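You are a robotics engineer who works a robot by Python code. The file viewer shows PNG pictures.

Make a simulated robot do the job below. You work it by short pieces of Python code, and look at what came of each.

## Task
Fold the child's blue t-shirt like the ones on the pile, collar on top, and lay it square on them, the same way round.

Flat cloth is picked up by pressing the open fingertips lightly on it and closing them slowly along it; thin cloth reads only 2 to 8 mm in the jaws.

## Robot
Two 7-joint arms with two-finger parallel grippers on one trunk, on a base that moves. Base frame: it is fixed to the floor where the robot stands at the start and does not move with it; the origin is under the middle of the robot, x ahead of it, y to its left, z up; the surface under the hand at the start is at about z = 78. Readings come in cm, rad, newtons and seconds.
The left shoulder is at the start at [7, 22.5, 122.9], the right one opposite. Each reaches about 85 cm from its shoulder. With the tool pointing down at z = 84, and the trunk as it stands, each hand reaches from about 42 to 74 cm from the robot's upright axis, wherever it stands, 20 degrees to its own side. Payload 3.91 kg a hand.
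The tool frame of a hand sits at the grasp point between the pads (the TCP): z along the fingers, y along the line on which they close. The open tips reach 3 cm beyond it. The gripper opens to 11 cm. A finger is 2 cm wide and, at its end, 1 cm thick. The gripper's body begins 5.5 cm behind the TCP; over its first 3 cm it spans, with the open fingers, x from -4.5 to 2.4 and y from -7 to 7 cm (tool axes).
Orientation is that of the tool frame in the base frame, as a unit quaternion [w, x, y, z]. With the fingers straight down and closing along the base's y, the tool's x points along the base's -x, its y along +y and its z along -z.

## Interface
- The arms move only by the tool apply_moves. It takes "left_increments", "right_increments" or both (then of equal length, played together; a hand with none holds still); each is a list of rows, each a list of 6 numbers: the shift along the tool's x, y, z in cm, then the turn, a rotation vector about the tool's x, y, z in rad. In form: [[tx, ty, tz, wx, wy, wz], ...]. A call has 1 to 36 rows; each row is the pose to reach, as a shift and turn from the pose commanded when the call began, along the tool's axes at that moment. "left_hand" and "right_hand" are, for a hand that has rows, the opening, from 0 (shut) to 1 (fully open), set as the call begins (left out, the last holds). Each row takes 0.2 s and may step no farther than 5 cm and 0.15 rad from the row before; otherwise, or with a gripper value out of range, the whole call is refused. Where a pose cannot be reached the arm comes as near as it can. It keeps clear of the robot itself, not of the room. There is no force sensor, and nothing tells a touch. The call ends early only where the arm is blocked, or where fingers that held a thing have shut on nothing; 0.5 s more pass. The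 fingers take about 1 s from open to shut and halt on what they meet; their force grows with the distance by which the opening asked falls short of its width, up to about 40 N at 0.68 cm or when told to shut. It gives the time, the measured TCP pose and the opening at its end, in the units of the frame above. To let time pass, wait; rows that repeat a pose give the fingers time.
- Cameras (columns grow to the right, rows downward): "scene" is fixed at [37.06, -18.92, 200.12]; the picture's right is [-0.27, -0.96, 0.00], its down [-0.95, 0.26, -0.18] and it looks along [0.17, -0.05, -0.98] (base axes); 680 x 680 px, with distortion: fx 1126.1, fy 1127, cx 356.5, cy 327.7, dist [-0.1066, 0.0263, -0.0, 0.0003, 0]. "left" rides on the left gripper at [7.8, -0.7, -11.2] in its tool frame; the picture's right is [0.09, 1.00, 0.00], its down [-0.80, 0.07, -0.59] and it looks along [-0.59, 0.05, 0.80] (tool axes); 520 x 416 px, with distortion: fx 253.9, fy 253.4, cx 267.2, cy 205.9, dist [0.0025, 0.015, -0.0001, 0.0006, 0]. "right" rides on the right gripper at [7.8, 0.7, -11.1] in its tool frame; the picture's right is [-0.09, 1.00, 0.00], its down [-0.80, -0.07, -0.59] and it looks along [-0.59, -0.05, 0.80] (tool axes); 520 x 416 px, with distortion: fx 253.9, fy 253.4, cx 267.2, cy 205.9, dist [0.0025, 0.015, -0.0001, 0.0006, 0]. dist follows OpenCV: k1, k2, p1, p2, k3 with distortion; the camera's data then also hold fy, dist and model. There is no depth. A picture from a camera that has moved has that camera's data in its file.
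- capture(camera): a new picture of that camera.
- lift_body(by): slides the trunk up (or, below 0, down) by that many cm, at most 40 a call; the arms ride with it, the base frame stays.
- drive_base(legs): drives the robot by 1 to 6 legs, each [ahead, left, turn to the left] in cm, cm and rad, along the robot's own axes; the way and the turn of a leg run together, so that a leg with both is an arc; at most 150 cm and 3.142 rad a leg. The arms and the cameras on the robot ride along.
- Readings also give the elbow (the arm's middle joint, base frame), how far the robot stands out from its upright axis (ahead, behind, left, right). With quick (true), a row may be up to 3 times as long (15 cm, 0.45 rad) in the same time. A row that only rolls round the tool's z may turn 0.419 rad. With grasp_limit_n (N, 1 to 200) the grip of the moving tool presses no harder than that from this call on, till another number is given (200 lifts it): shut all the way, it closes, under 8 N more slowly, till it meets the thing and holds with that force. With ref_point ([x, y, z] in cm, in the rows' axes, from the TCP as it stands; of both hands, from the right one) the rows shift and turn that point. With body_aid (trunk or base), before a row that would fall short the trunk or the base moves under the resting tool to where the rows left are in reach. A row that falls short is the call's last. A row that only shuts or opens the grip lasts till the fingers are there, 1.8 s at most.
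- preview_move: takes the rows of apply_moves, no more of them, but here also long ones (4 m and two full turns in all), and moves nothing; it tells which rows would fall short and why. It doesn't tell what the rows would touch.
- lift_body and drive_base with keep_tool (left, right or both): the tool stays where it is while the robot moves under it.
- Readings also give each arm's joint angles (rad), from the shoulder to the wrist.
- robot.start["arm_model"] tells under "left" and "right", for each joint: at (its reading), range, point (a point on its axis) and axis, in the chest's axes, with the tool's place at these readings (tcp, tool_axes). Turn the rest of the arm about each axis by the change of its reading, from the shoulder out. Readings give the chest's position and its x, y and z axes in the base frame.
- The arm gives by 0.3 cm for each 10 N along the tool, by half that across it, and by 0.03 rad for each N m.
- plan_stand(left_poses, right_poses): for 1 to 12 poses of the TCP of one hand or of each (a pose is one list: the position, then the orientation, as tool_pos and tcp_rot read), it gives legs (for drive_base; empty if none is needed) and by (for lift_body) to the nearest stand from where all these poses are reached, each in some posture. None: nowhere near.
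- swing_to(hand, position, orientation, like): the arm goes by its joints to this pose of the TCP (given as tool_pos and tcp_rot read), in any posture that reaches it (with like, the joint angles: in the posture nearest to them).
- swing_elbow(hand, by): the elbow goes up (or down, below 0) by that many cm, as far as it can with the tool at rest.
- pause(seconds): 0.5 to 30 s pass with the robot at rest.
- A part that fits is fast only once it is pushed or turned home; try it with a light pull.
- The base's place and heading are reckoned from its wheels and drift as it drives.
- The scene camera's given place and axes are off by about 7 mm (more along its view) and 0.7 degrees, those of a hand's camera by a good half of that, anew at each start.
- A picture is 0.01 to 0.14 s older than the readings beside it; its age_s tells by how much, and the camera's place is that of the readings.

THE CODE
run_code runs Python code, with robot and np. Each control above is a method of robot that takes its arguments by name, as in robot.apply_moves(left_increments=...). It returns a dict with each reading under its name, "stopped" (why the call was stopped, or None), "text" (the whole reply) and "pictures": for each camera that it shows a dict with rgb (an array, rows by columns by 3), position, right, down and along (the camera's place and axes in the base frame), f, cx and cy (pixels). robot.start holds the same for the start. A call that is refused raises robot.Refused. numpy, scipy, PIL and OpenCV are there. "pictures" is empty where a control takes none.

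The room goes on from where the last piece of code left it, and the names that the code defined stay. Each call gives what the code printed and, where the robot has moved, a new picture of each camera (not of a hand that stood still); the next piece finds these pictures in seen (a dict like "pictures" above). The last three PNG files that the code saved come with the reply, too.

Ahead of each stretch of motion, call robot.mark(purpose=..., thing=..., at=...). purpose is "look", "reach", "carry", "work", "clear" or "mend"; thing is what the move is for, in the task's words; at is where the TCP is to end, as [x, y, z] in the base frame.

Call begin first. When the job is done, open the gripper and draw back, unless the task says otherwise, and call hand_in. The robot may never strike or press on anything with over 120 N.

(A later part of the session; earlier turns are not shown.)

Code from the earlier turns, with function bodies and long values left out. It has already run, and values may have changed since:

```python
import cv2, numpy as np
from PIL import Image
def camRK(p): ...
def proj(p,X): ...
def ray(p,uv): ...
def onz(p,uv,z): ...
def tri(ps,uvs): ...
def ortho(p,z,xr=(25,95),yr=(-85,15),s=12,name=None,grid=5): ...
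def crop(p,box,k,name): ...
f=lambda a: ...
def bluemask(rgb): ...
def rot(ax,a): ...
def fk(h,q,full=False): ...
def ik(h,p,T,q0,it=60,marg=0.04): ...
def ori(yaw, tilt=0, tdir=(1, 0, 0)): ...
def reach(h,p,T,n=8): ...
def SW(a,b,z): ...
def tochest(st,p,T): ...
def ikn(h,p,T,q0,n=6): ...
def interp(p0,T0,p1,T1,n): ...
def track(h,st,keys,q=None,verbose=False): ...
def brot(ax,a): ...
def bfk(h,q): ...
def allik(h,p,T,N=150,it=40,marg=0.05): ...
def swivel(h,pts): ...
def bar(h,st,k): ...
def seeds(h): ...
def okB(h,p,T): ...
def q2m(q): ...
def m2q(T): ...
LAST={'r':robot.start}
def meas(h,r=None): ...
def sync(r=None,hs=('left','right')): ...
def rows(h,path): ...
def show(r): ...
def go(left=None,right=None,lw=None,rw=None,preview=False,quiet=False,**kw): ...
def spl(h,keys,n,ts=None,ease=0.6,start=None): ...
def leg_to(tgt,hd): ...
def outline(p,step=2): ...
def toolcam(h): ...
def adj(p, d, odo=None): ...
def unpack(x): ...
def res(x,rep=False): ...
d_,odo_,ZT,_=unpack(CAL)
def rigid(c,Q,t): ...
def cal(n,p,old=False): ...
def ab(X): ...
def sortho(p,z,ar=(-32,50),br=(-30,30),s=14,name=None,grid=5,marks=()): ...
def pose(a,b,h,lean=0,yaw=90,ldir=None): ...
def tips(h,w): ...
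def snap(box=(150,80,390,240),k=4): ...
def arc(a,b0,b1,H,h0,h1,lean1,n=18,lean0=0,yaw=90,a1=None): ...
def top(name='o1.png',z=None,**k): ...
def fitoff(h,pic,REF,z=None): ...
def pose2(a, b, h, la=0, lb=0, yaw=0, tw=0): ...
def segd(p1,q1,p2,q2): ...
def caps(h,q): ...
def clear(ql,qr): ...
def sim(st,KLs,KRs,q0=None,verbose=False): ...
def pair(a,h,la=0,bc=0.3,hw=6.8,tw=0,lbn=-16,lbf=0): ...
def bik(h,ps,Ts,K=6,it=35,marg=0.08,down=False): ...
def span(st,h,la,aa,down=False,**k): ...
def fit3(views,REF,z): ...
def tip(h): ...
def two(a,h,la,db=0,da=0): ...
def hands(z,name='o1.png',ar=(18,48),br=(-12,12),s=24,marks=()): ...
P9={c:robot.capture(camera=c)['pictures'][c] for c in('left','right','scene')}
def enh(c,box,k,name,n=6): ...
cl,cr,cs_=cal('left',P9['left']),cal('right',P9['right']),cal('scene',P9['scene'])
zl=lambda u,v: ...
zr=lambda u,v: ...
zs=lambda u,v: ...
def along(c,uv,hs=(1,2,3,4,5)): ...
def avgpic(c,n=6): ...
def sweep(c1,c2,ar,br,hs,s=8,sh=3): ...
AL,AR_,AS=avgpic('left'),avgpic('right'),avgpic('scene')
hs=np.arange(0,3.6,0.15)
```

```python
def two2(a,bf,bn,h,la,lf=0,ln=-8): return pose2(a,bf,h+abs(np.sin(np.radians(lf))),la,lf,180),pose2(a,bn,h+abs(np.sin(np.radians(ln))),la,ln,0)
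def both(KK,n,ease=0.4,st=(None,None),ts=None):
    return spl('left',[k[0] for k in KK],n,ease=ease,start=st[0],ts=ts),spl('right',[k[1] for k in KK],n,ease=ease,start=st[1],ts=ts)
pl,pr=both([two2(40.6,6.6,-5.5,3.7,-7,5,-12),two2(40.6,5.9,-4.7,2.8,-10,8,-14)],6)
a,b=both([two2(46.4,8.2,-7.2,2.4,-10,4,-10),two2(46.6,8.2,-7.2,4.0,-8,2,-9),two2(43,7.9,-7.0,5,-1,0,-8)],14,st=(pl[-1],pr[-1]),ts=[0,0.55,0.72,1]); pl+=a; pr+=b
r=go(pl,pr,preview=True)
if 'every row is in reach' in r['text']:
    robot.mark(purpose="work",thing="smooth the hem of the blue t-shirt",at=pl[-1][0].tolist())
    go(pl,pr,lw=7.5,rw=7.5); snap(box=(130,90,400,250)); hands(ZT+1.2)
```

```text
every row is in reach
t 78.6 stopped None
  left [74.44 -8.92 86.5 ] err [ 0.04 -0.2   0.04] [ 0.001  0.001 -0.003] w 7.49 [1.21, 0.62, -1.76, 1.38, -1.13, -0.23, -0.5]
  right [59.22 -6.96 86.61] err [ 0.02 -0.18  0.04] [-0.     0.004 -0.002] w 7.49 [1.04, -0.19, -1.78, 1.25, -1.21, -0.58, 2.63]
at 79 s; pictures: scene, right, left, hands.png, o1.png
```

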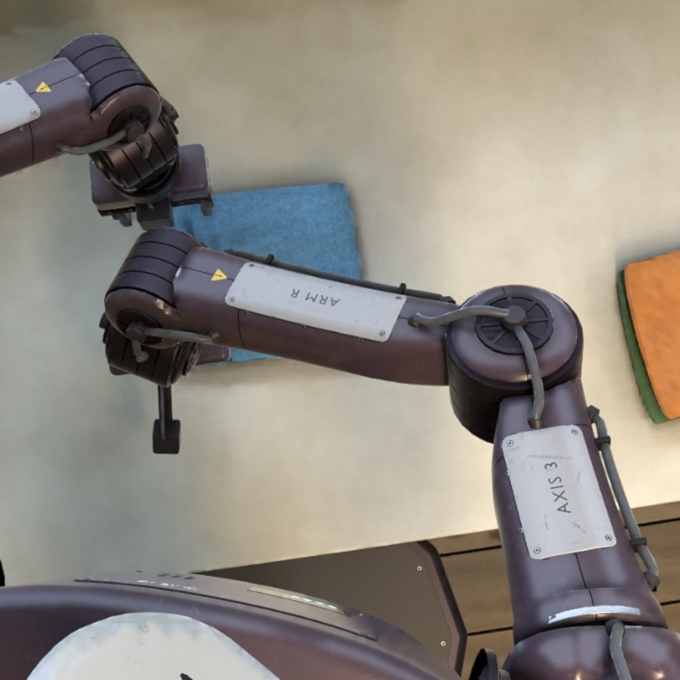

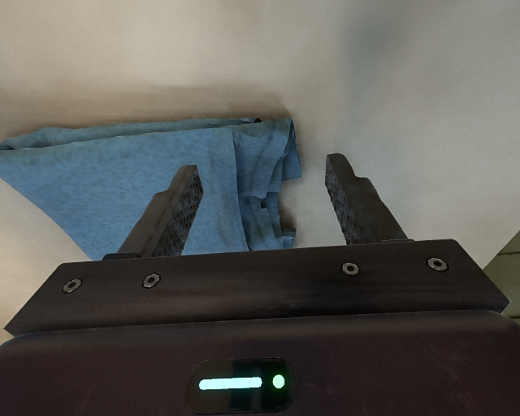

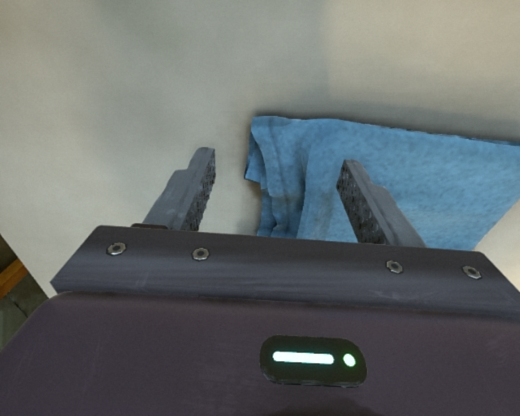

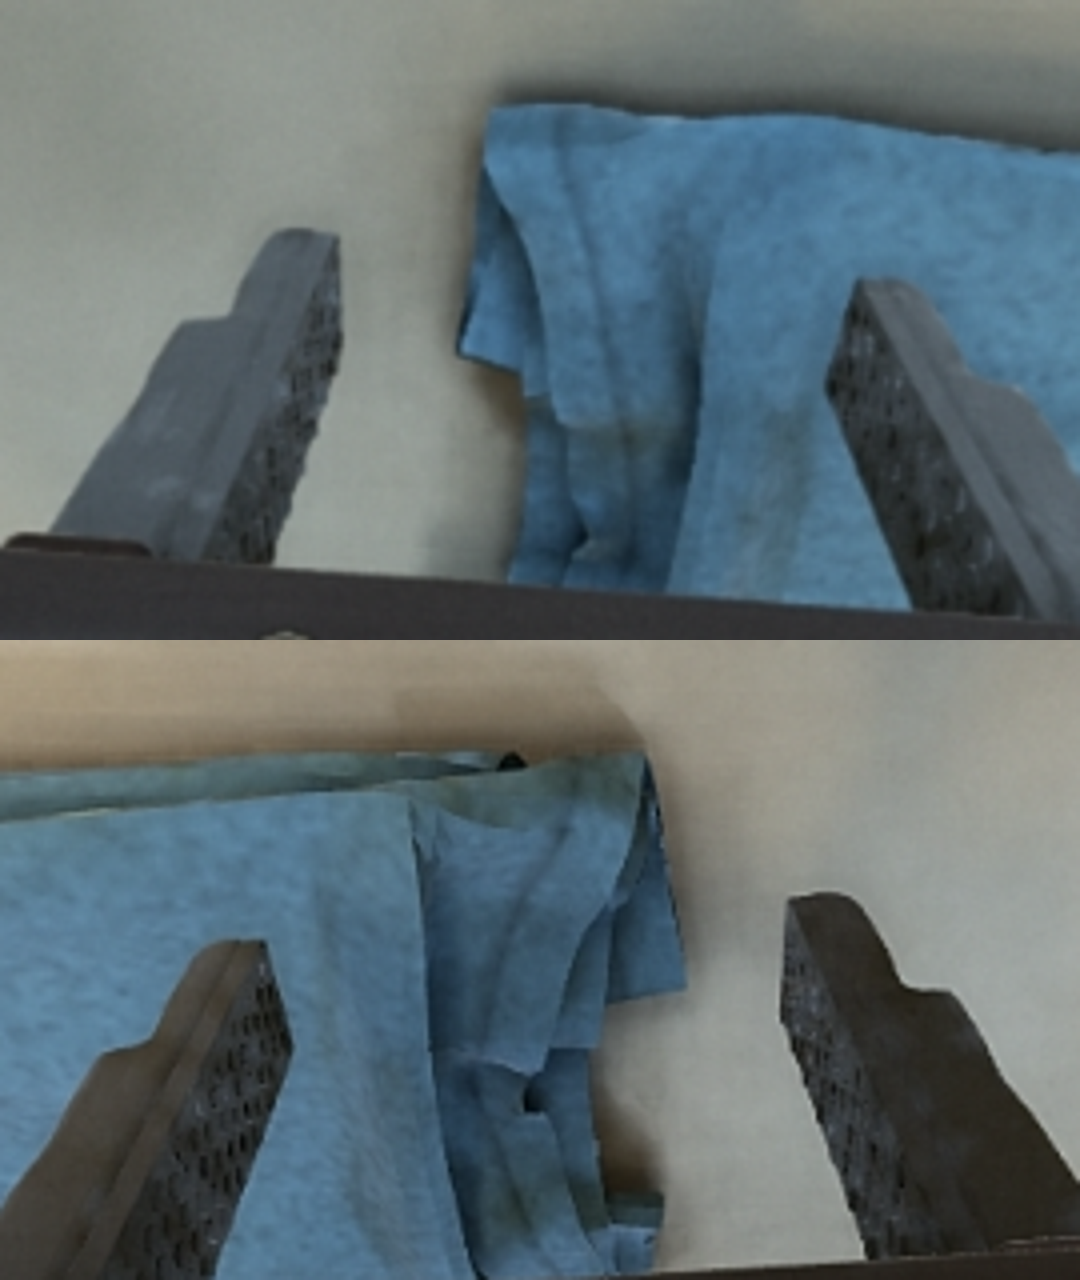

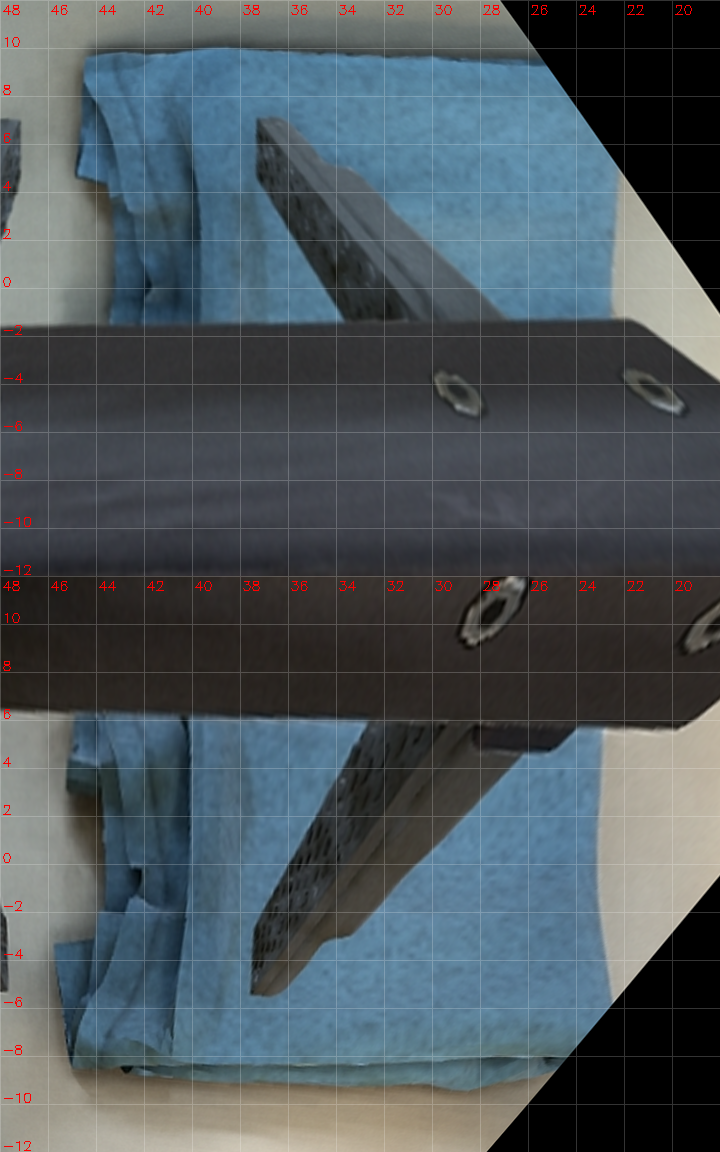

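```python
pl,pr=both([two2(43.4,7.8,-6.7,1.2,0)],6,ease=0.5)
a,b=both([two2(41.3,7.8,-6.7,1.1,0)],6,st=(pl[-1],pr[-1])); pl+=a; pr+=b
r=go(pl,pr,preview=True)
if 'every row is in reach' in r['text']:
    robot.mark(purpose="reach",thing="collar end of the folded blue t-shirt",at=pl[-1][0].tolist())
    go(pl,pr); snap(box=(130,90,400,250)); hands(ZT+0.8)
```

```text
every row is in reach
t 81.3 stopped None
  left [ 74.07 -10.55  82.55] err [-0.02 -0.21 -0.01] [-0.002  0.    -0.001] w 7.49 [1.15, 0.54, -1.8, 1.26, -1.03, -0.21, -0.54]
  right [59.22 -8.68 82.69] err [-0.07 -0.23  0.02] [-0.001 -0.001 -0.001] w 7.49 [0.96, -0.16, -1.79, 1.16, -1.12, -0.62, 2.5]
at 81 s; pictures: scene, right, left, hands.png, o1.png
```

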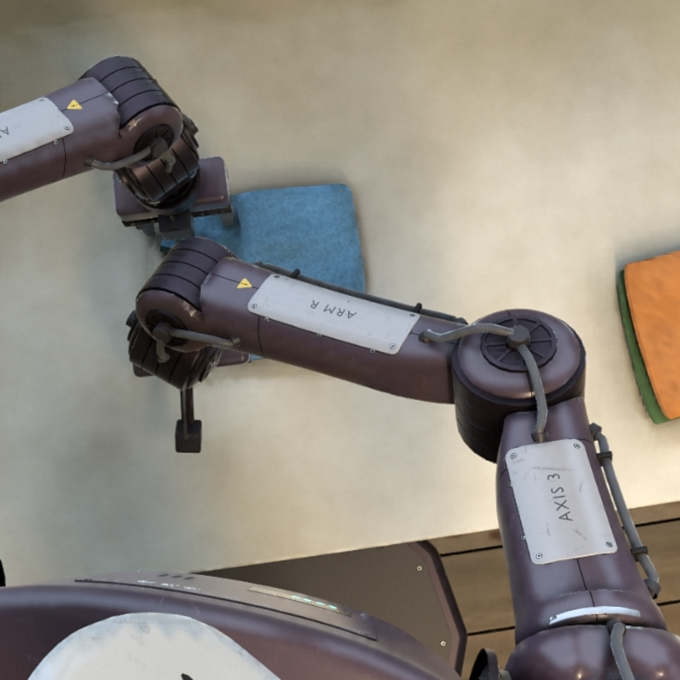

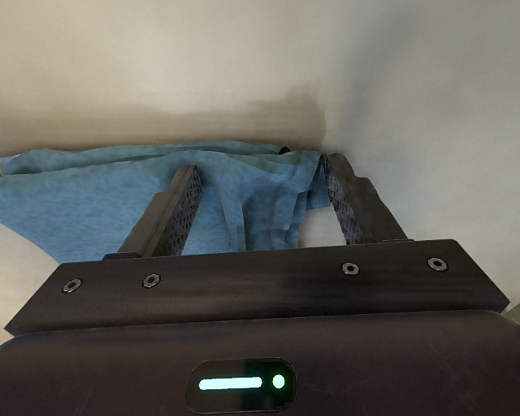

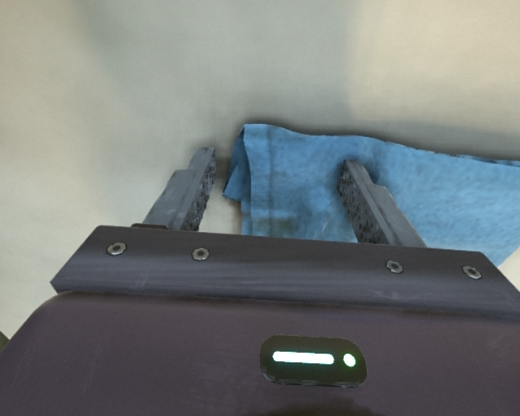

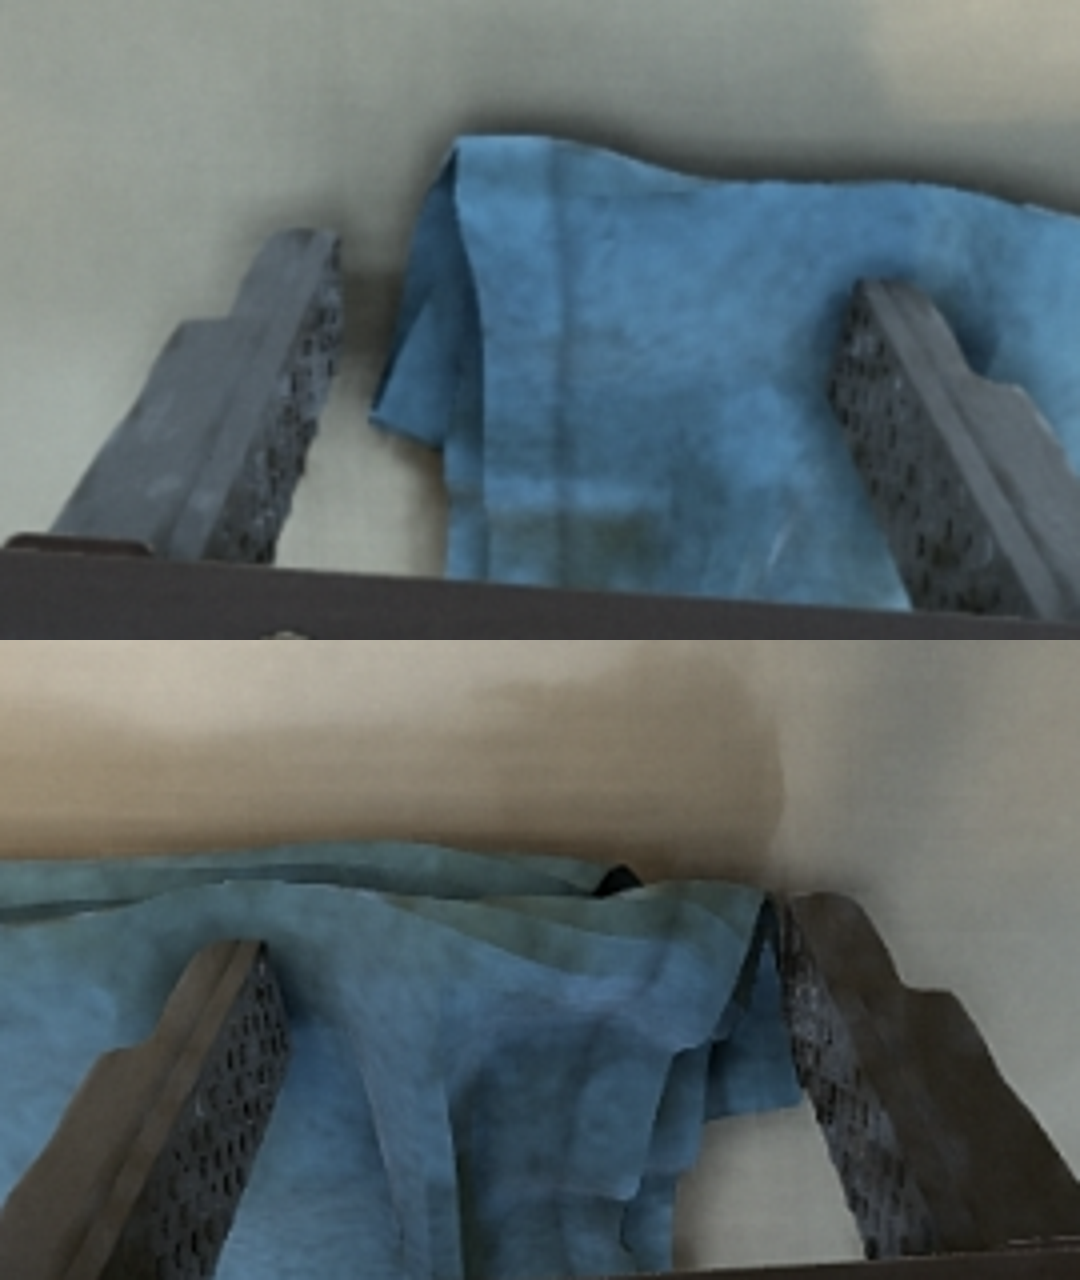

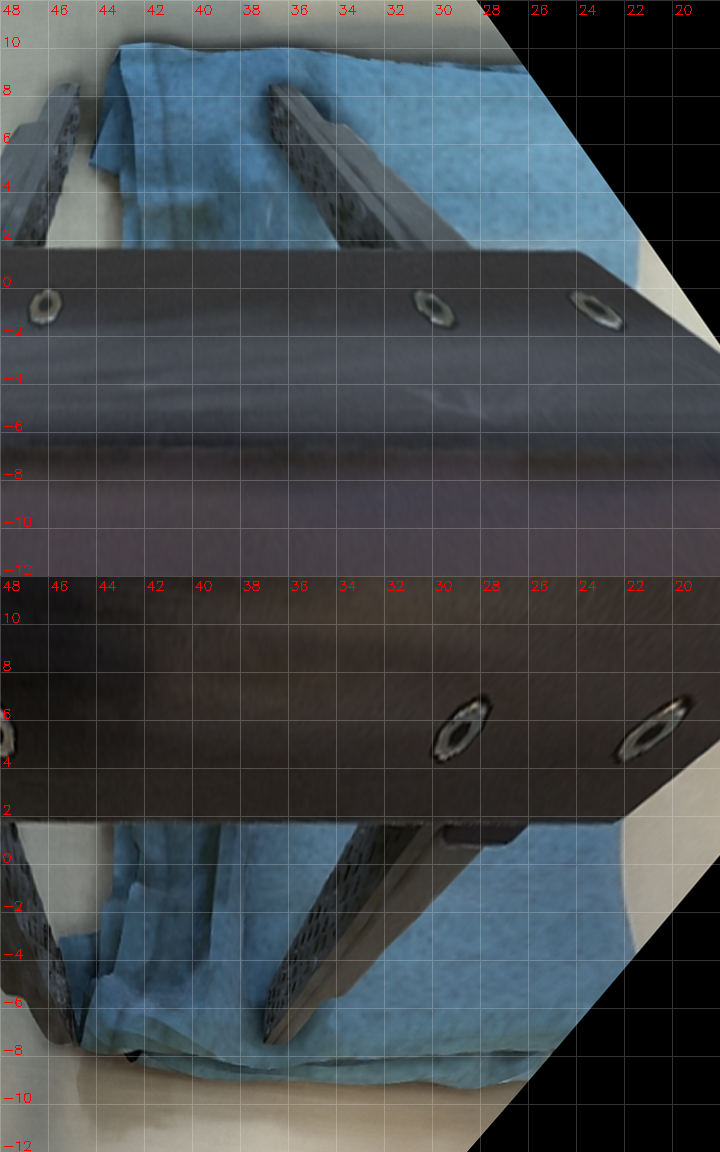

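```python
BF,BN=7.7,-6.7
def grip2(wl,wr,la,hl,hr,ain=37.6): 
    c=np.cos(np.radians(la)); return pose2(ain+wl/2*c,BF,hl,la,0,180),pose2(ain+wr/2*c,BN,hr,la,-8,0)
seq=[grip2(7.5,8.2,8,0.1,0.08),grip2(6.2,6.6,9.5,0.1,0.05),grip2(5,5.2,11.5,0.1,0.05),grip2(3.9,3.9,14,0.1,0.05),grip2(2.8,2.8,15,0.1,0.05),grip2(1.4,1.4,15,0.1,0.05)]
pl,pr=both([seq[0]],6,ease=0.5)
r=go(pl+[k[0] for k in seq[1:]],pr+[k[1] for k in seq[1:]],preview=True)
if 'every row is in reach' in r['text']:
    go(pl,pr,lw=7.5,rw=8.2); snap(box=(130,90,400,250)); print(tip('left'),tip('right'))
```

```text
right hand would fall short: row 6, 7, 8, 9, 10, 11 (row 6: the arm would meet the robot's body; short by 0.4 cm and 0.035 rad; another posture of the arm reaches the last pose; with body_aid the robot looks for a place from which the rows are in reach)
at 81 s; pictures: scene
```

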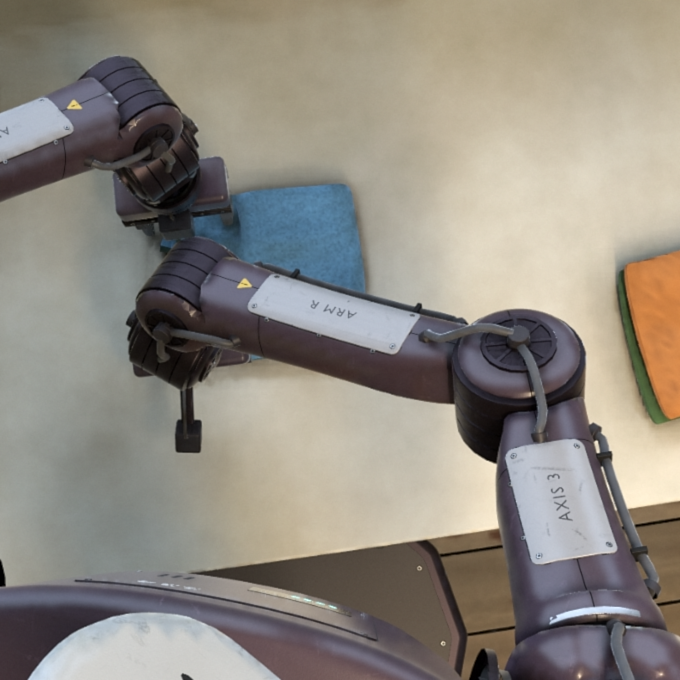

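```python
def grip2(wl,wr,ll,lr,hl,hr,ain=37.6,ln=-8): 
    return pose2(ain+wl/2*np.cos(np.radians(ll)),BF,hl,ll,0,180),pose2(ain+wr/2*np.cos(np.radians(lr)),BN,hr,lr,ln,0)
for ln,l0 in ((-8,5.5),(-4,6.5),(-2,7.5),(0,8)):
    seq=[grip2(7.5,8.2,8,l0,0.1,0.0,ln=ln),grip2(6.2,6.6,9.5,l0+2,0.1,0.0,ln=ln),grip2(5,5.2,11.5,l0+3.7,0.1,0.0,ln=ln),grip2(3.9,3.9,14,l0+5.3,0.1,0.0,ln=ln),grip2(2.8,2.8,15,l0+6.6,0.1,0.0,ln=ln),grip2(1.4,1.4,15,l0+7,0.1,0.0,ln=ln)]
    pl,pr=both([seq[0]],6,ease=0.5); print(ln,l0,end=' ')
    r=go(pl+[k[0] for k in seq[1:]],pr+[k[1] for k in seq[1:]],preview=True)
```

```text
-8 5.5 right hand would fall short: row 7, 8, 9, 10, 11 (row 7: the arm would meet the robot's body; short by 0.7 cm and 0.035 rad; another posture of the arm reaches the last pose; with body_aid the robot looks for a place from which the rows are in reach)
-4 6.5 right hand would fall short: row 6, 7, 8, 9, 10, 11 (row 6: the arm would meet the robot's body; short by 0.5 cm and 0.035 rad; the last pose is in reach with the trunk moved by -10.0 cm; with body_aid the robot looks for a place from which the rows are in reach)
-2 7.5 right hand would fall short: row 5, 6, 7, 8, 9, 10, 11 (row 5: the arm would meet the robot's body; short by 0.5 cm and 0.052 rad; the last pose is in reach with the trunk moved by -70.0 cm; with body_aid the robot looks for a place from which the rows are in reach)
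0 8 right hand would fall short: row 5, 6, 7, 8, 9, 10, 11 (row 5: the arm would meet the robot's body; short by 0.5 cm and 0.07 rad; the last pose is in reach with the trunk moved by -70.0 cm; with body_aid the robot looks for a place from which the rows are in reach)
at 81 s; pictures: scene
```

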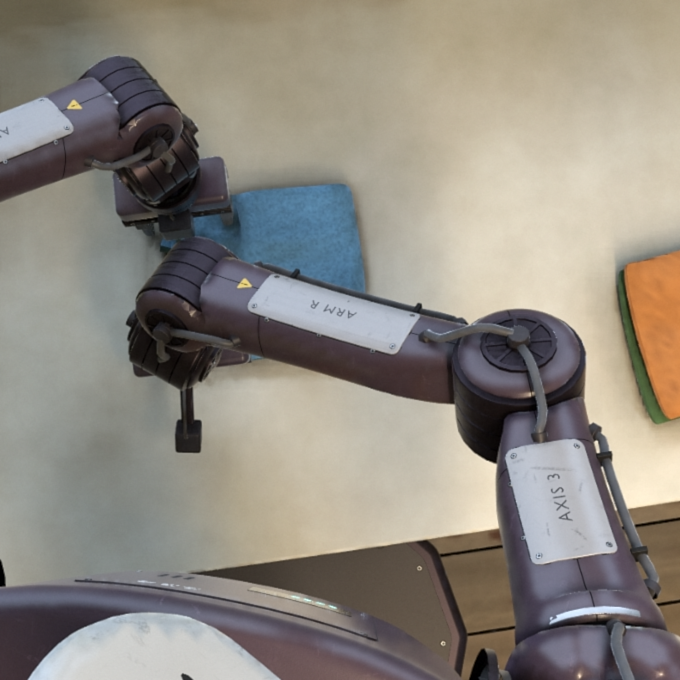

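```python
for ln,l0,d in ((-12,7,1),(-16,7.5,1),(-12,7,0.7),(-8,5.5,0.6)):
    seq=[grip2(7.5,8.2,8,l0,0.1,0.05,ln=ln)]+[grip2(w,w2,ll,l0+d*dl,0.1,0.05,ln=ln) for w,w2,ll,dl in((6.2,6.6,9.5,1.6),(5,5.2,11.5,3),(3.9,3.9,14,4.3),(2.8,2.8,15,5.4),(1.4,1.4,15,6))]
    pl,pr=both([seq[0]],6,ease=0.5); print(ln,l0,d,end=' ')
    r=go(pl+[k[0] for k in seq[1:]],pr+[k[1] for k in seq[1:]],preview=True)
print(ab(np.r_[LAST['r']['robot x, y, heading'][:2],0]))
```

```text
-12 7 1 every row is in reach
-16 7.5 1 every row is in reach
-12 7 0.7 every row is in reach
-8 5.5 0.6 every row is in reach
[[ 39.01128938 -44.25920897]]
at 81 s; pictures: scene
```

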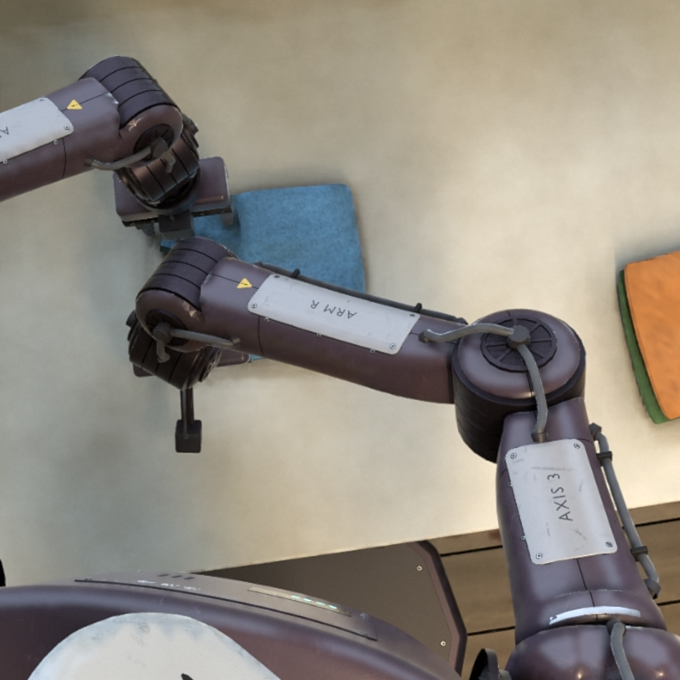

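```python
LN=-12
pl,pr=both([grip2(7.5,8.2,8,7,0.1,0.1,ln=LN)],7,ease=0.5)
robot.mark(purpose="reach",thing="collar end of the folded blue t-shirt",at=pl[-1][0].tolist())
go(pl,pr,lw=7.5,rw=8.2); snap(box=(130,90,400,250)); print(tip('left'),tip('right'))
```

```text
t 83.0 stopped None
  left [ 74.07 -10.11  81.8 ] err [ 0.03 -0.21  0.27] [ 0.003 -0.003  0.003] w 7.49 [1.11, 0.63, -1.78, 1.31, -0.89, -0.16, -0.62]
  right [59.14 -7.89 81.68] err [-0.04 -0.19  0.21] [ 0.004 -0.002  0.002] w 8.17 [0.88, -0.25, -1.78, 1.05, -1.14, -0.8, 2.47]
[41.11878113  7.76019738  0.36744979] [41.4913709  -6.71172214  0.3062524 ]
at 83 s; pictures: scene, right, left, hands.png
```

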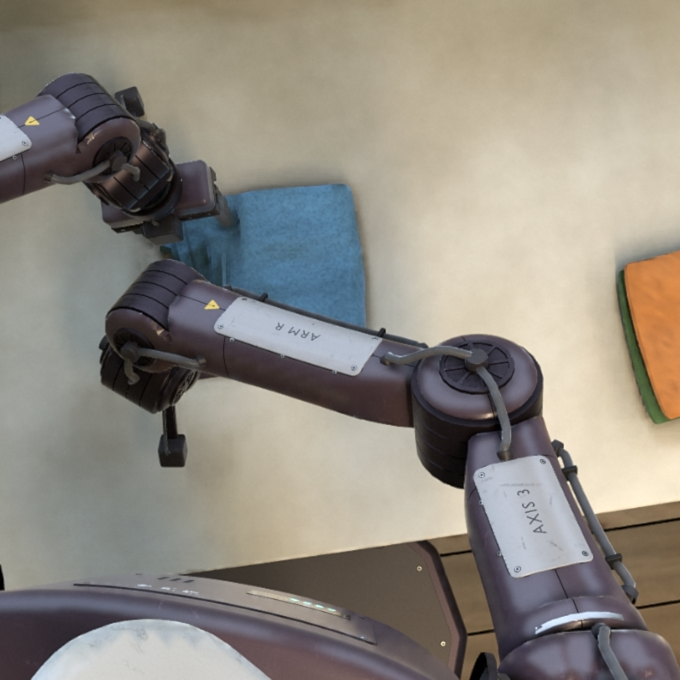

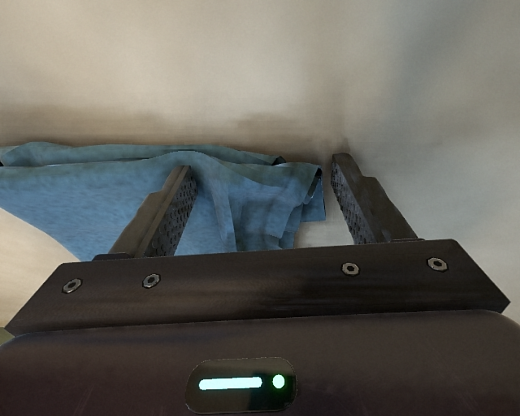

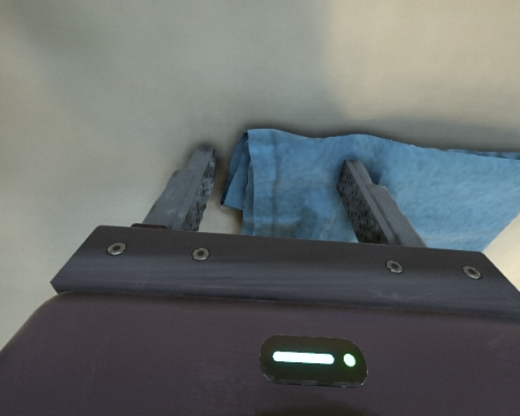

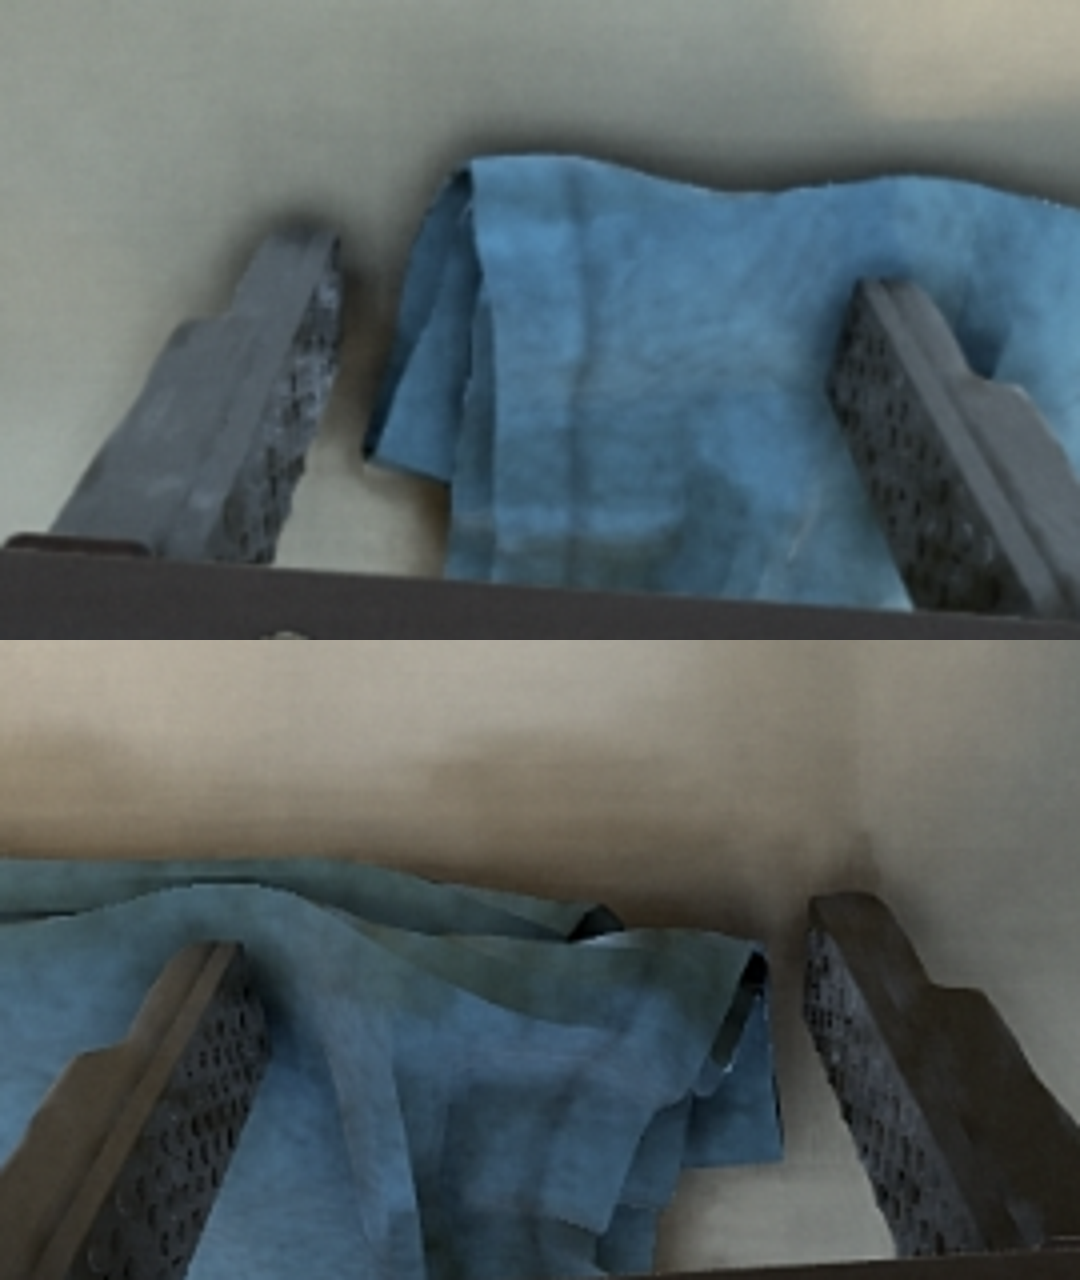

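```python
robot.mark(purpose="reach",thing="collar end of the folded blue t-shirt",at=grip2(1.4,1.4,14,13,0.1,0.1,ln=LN)[0][0].tolist())
for wl,wr,ll,lr in ((6.2,6.6,9,8.3),(5,5.2,10.5,10),(3.9,3.9,12.5,11.3),(2.8,2.8,14,12.4),(0,0,14,13)):
    k=grip2(max(wl,1.4),max(wr,1.4),ll,lr,tip('left')[2]-0.3,tip('right')[2]-0.27,ln=LN); n=2 if wl else 4
    r=go([k[0]]*n,[k[1]]*n,lw=wl,rw=wr,quiet=True)
    print(wl,r['left_grip_width'],r['right_grip_width'],tip('left').round(2),tip('right').round(2))
snap(box=(130,90,400,250))
```

```text
6.2 6.27 6.61 [40.9   7.76  0.3 ] [41.02 -6.81  0.28]
t 85.8 stopped stopped in row 2 (left hand): the held thing left the tool; the commanded pose is now the measured one
  left [ 73.96 -11.16  81.74] err [ 0.06 -0.14  0.33] [ 0.017 -0.001  0.001] w 4.9 [1.1, 0.63, -1.77, 1.31, -0.87, -0.15, -0.63]
  right [58.98 -9.08 81.68] err [-0.03 -0.03  0.32] [0.012 0.002 0.001] w 5.09 [0.86, -0.25, -1.75, 1.04, -1.2, -0.86, 2.47]
clock: 85.8
left_tool_pos: [73.96, -11.16, 81.74]
left_tcp_rot: [0.083, 0.995, -0.063, -0.006]
left_grip_width: 4.9
left_joint angles: [1.1, 0.63, -1.766, 1.311, -0.869, -0.15, -0.627]
left_elbow: [65.6, 16.1, 123.1]
right_tool_pos: [58.98, -9.08, 81.68]
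right_tcp_rot: [0.097, 0.054, 0.99, -0.087]
right_grip_width: 5.09
right_joint angles: [0.862, -0.246, -1.749, 1.042, -1.199, -0.855, 2.468]
right_elbow: [42.1, -30.2, 116.1]
left joints allow a turn about the tool's z of: [2.793, -5.411]
right joints allow a turn about the tool's z of: [2.443, -0.349]
trunk travel left (down, up): [-84.5, 9.5]
robot x, y, heading: [22.16, -6.04, -0.451]
stands out: [58.0, 26.0, 46.0, 29.0]
chest position: [22.89, -5.95, 134.97]
chest axes: [[0.9, -0.4358, -0.0045], [0.4358, 0.9, -0.0012], [0.0046, -0.0009, 1.0]]
stopped in row 2 (left hand): the held thing left the tool; the commanded pose is now the measured one
Traceback (most recent call last):
  File "code53", line 5, in <module>
    r=go([k[0]]*n,[k[1]]*n,lw=wl,rw=wr,quiet=True)
  File "code8", line 30, in go
    if r['stopped']: print(r['text']); sync(r); raise RuntimeError('stopped')
                                                ^^^^^^^^^^^^^^^^^^^^^^^^^^^^^
RuntimeError: stopped
at 86 s; pictures: scene, right, left
```

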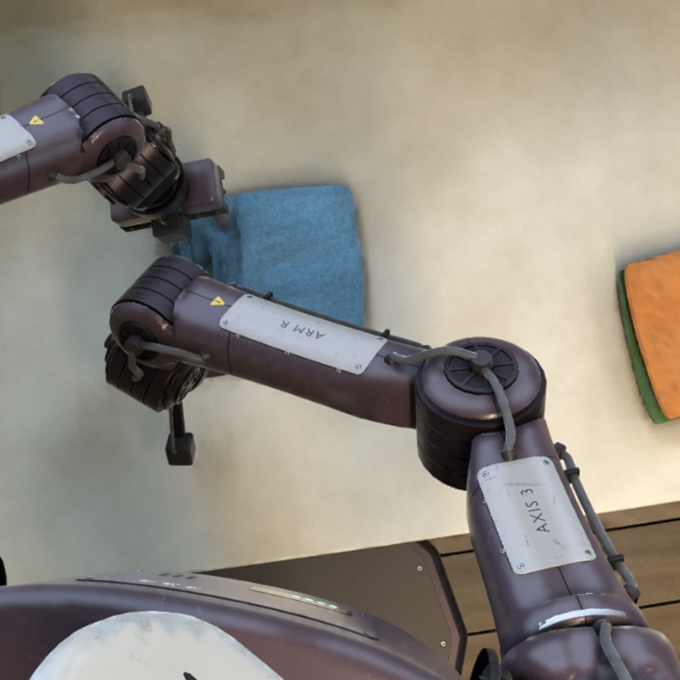

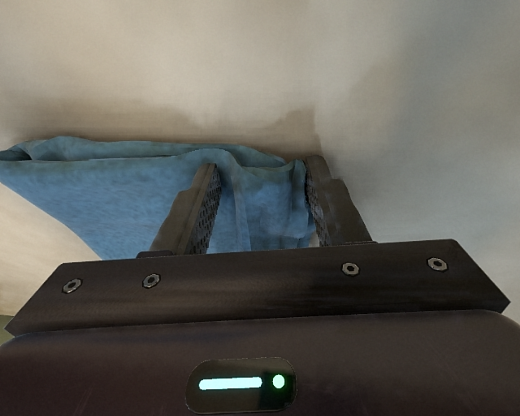

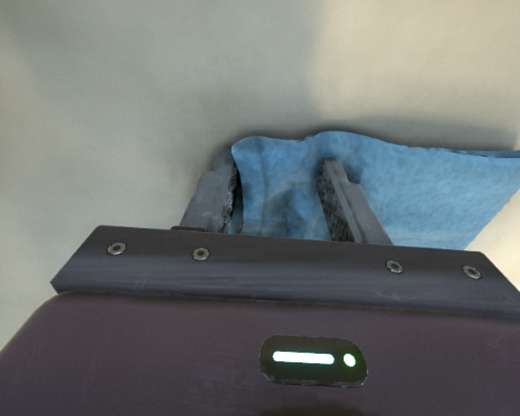

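```python
print(tip('left'),tip('right'))
enh('left',(190,110,400,250),5,'c1.png'); enh('right',(130,115,350,255),5,'c2.png'); hands(ZT+0.8);
```

```text
[39.97324539  7.77160219  0.32117734] [40.16016321 -6.7340359   0.3215341 ]
at 86 s; pictures: c1.png, c2.png, o1.png
```

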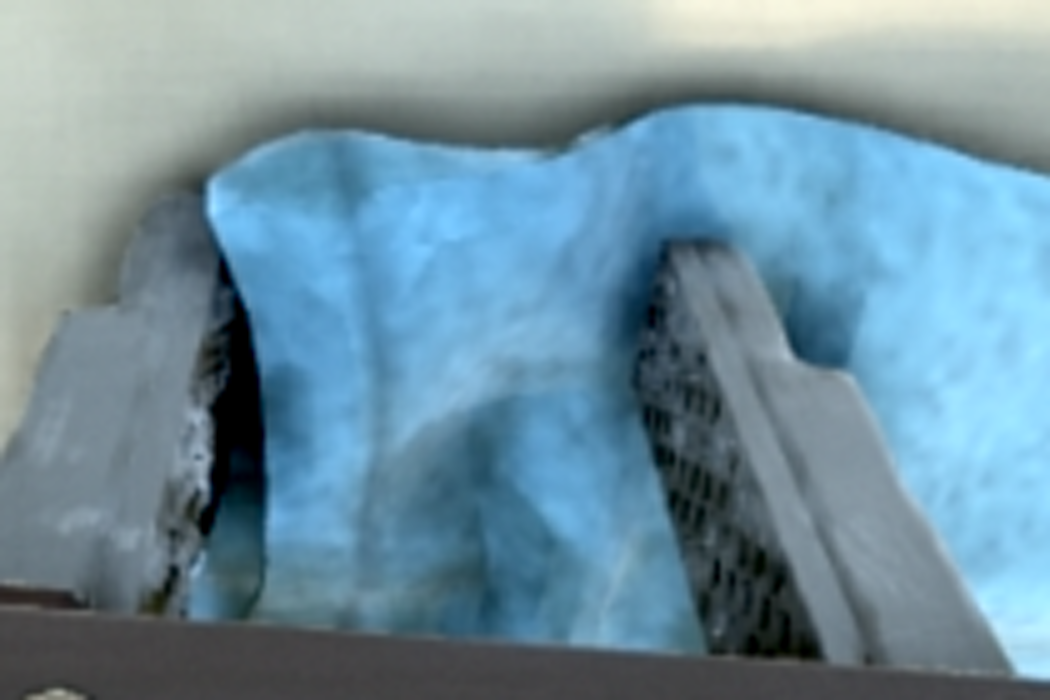

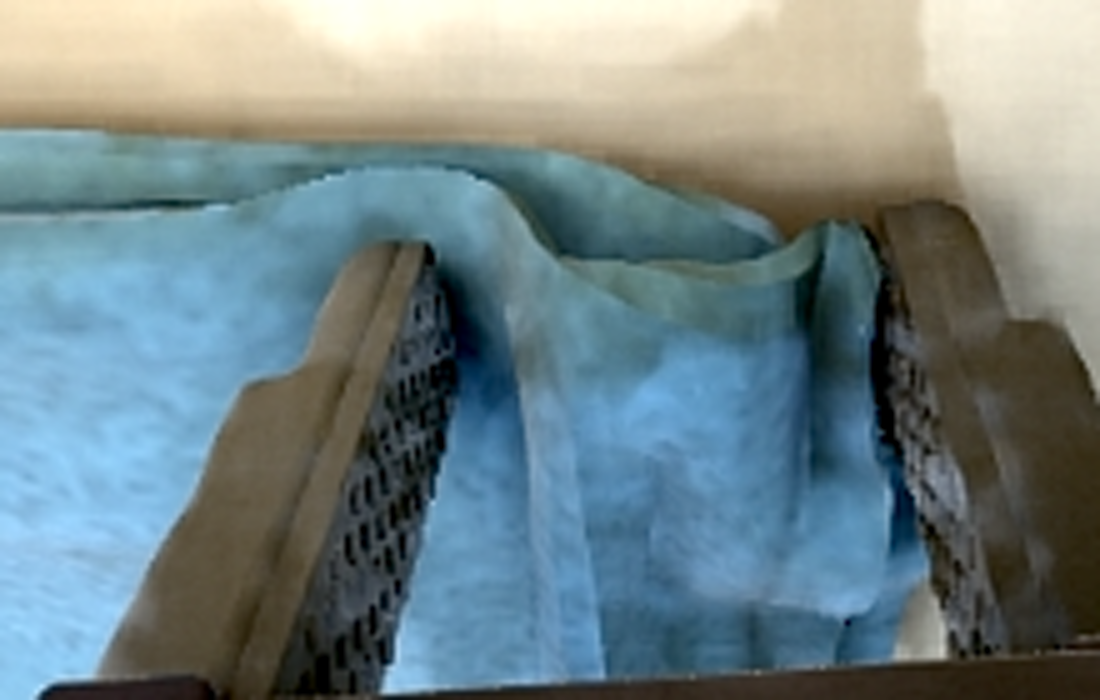

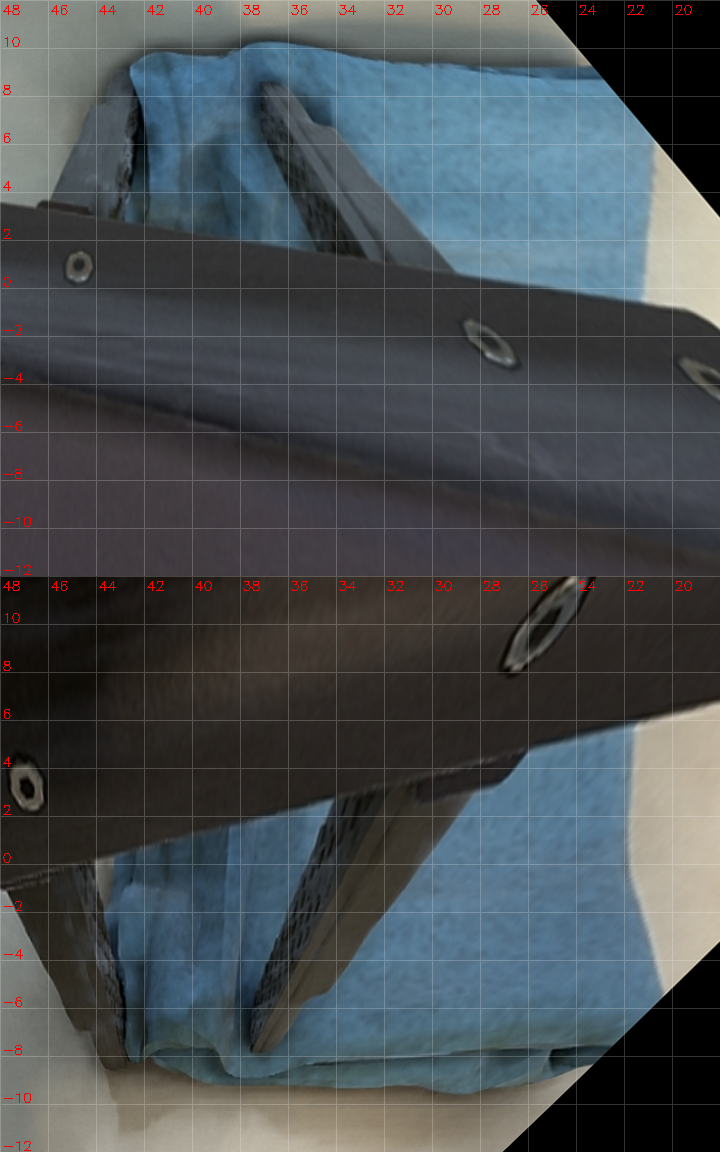

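```python
for wl,wr,ll,lr in ((3.9,3.9,11,10.5),(2.8,2.8,13,12),(0,0,13.5,12.5)):
    k=grip2(max(wl,1.4),max(wr,1.4),ll,lr,tip('left')[2]-0.33,tip('right')[2]-0.3,ln=LN); n=2 if wl else 4
    try: r=go([k[0]]*n,[k[1]]*n,lw=wl,rw=wr,quiet=True)
    except RuntimeError: r=LAST['r']
    print(wl,r['left_grip_width'],r['right_grip_width'],tip('left').round(2),tip('right').round(2))
enh('left',(190,110,400,250),5,'c1.png'); enh('right',(130,115,350,255),5,'c2.png'); hands(ZT+0.8);
```

```text
3.9 3.95 3.84 [40.04  7.72  0.27] [39.9  -6.81  0.22]
t 88.6 stopped stopped in row 2 (left hand): the held thing left the tool; the commanded pose is now the measured one
  left [ 73.88 -11.89  81.7 ] err [0.1  0.09 0.38] [-0.002 -0.006  0.005] w 2.7 [1.08, 0.65, -1.75, 1.32, -0.81, -0.13, -0.65]
  right [58.94 -9.82 81.55] err [0.07 0.31 0.3 ] [0.008 0.    0.005] w 2.62 [0.86, -0.26, -1.75, 1.02, -1.23, -0.87, 2.47]
clock: 88.6
left_tool_pos: [73.88, -11.89, 81.7]
left_tcp_rot: [0.114, 0.992, -0.061, -0.004]
left_grip_width: 2.7
left_joint angles: [1.08, 0.649, -1.752, 1.321, -0.812, -0.131, -0.648]
left_elbow: [65.3, 16.8, 122.9]
right_tool_pos: [58.94, -9.82, 81.55]
right_tcp_rot: [0.097, 0.05, 0.988, -0.106]
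right_grip_width: 2.62
right_joint angles: [0.859, -0.257, -1.752, 1.019, -1.225, -0.874, 2.47]
right_elbow: [42.1, -29.9, 116.1]
left joints allow a turn about the tool's z of: [2.793, -5.411]
right joints allow a turn about the tool's z of: [2.443, -0.175]
trunk travel left (down, up): [-84.5, 9.5]
robot x, y, heading: [22.16, -6.02, -0.451]
stands out: [58.0, 26.0, 47.0, 29.0]
chest position: [22.85, -5.86, 134.97]
chest axes: [[0.9002, -0.4354, -0.004], [0.4354, 0.9002, -0.0016], [0.0043, -0.0003, 1.0]]
stopped in row 2 (left hand): the held thing left the tool; the commanded pose is now the measured one
2.8 2.7 2.62 [39.06  7.81  0.32] [39.31 -6.67  0.21]
0 0.8 0.95 [38.19  7.74  0.44] [38.38 -6.75  0.21]
at 91 s; pictures: scene, right, left, c1.png, c2.png, o1.png
```

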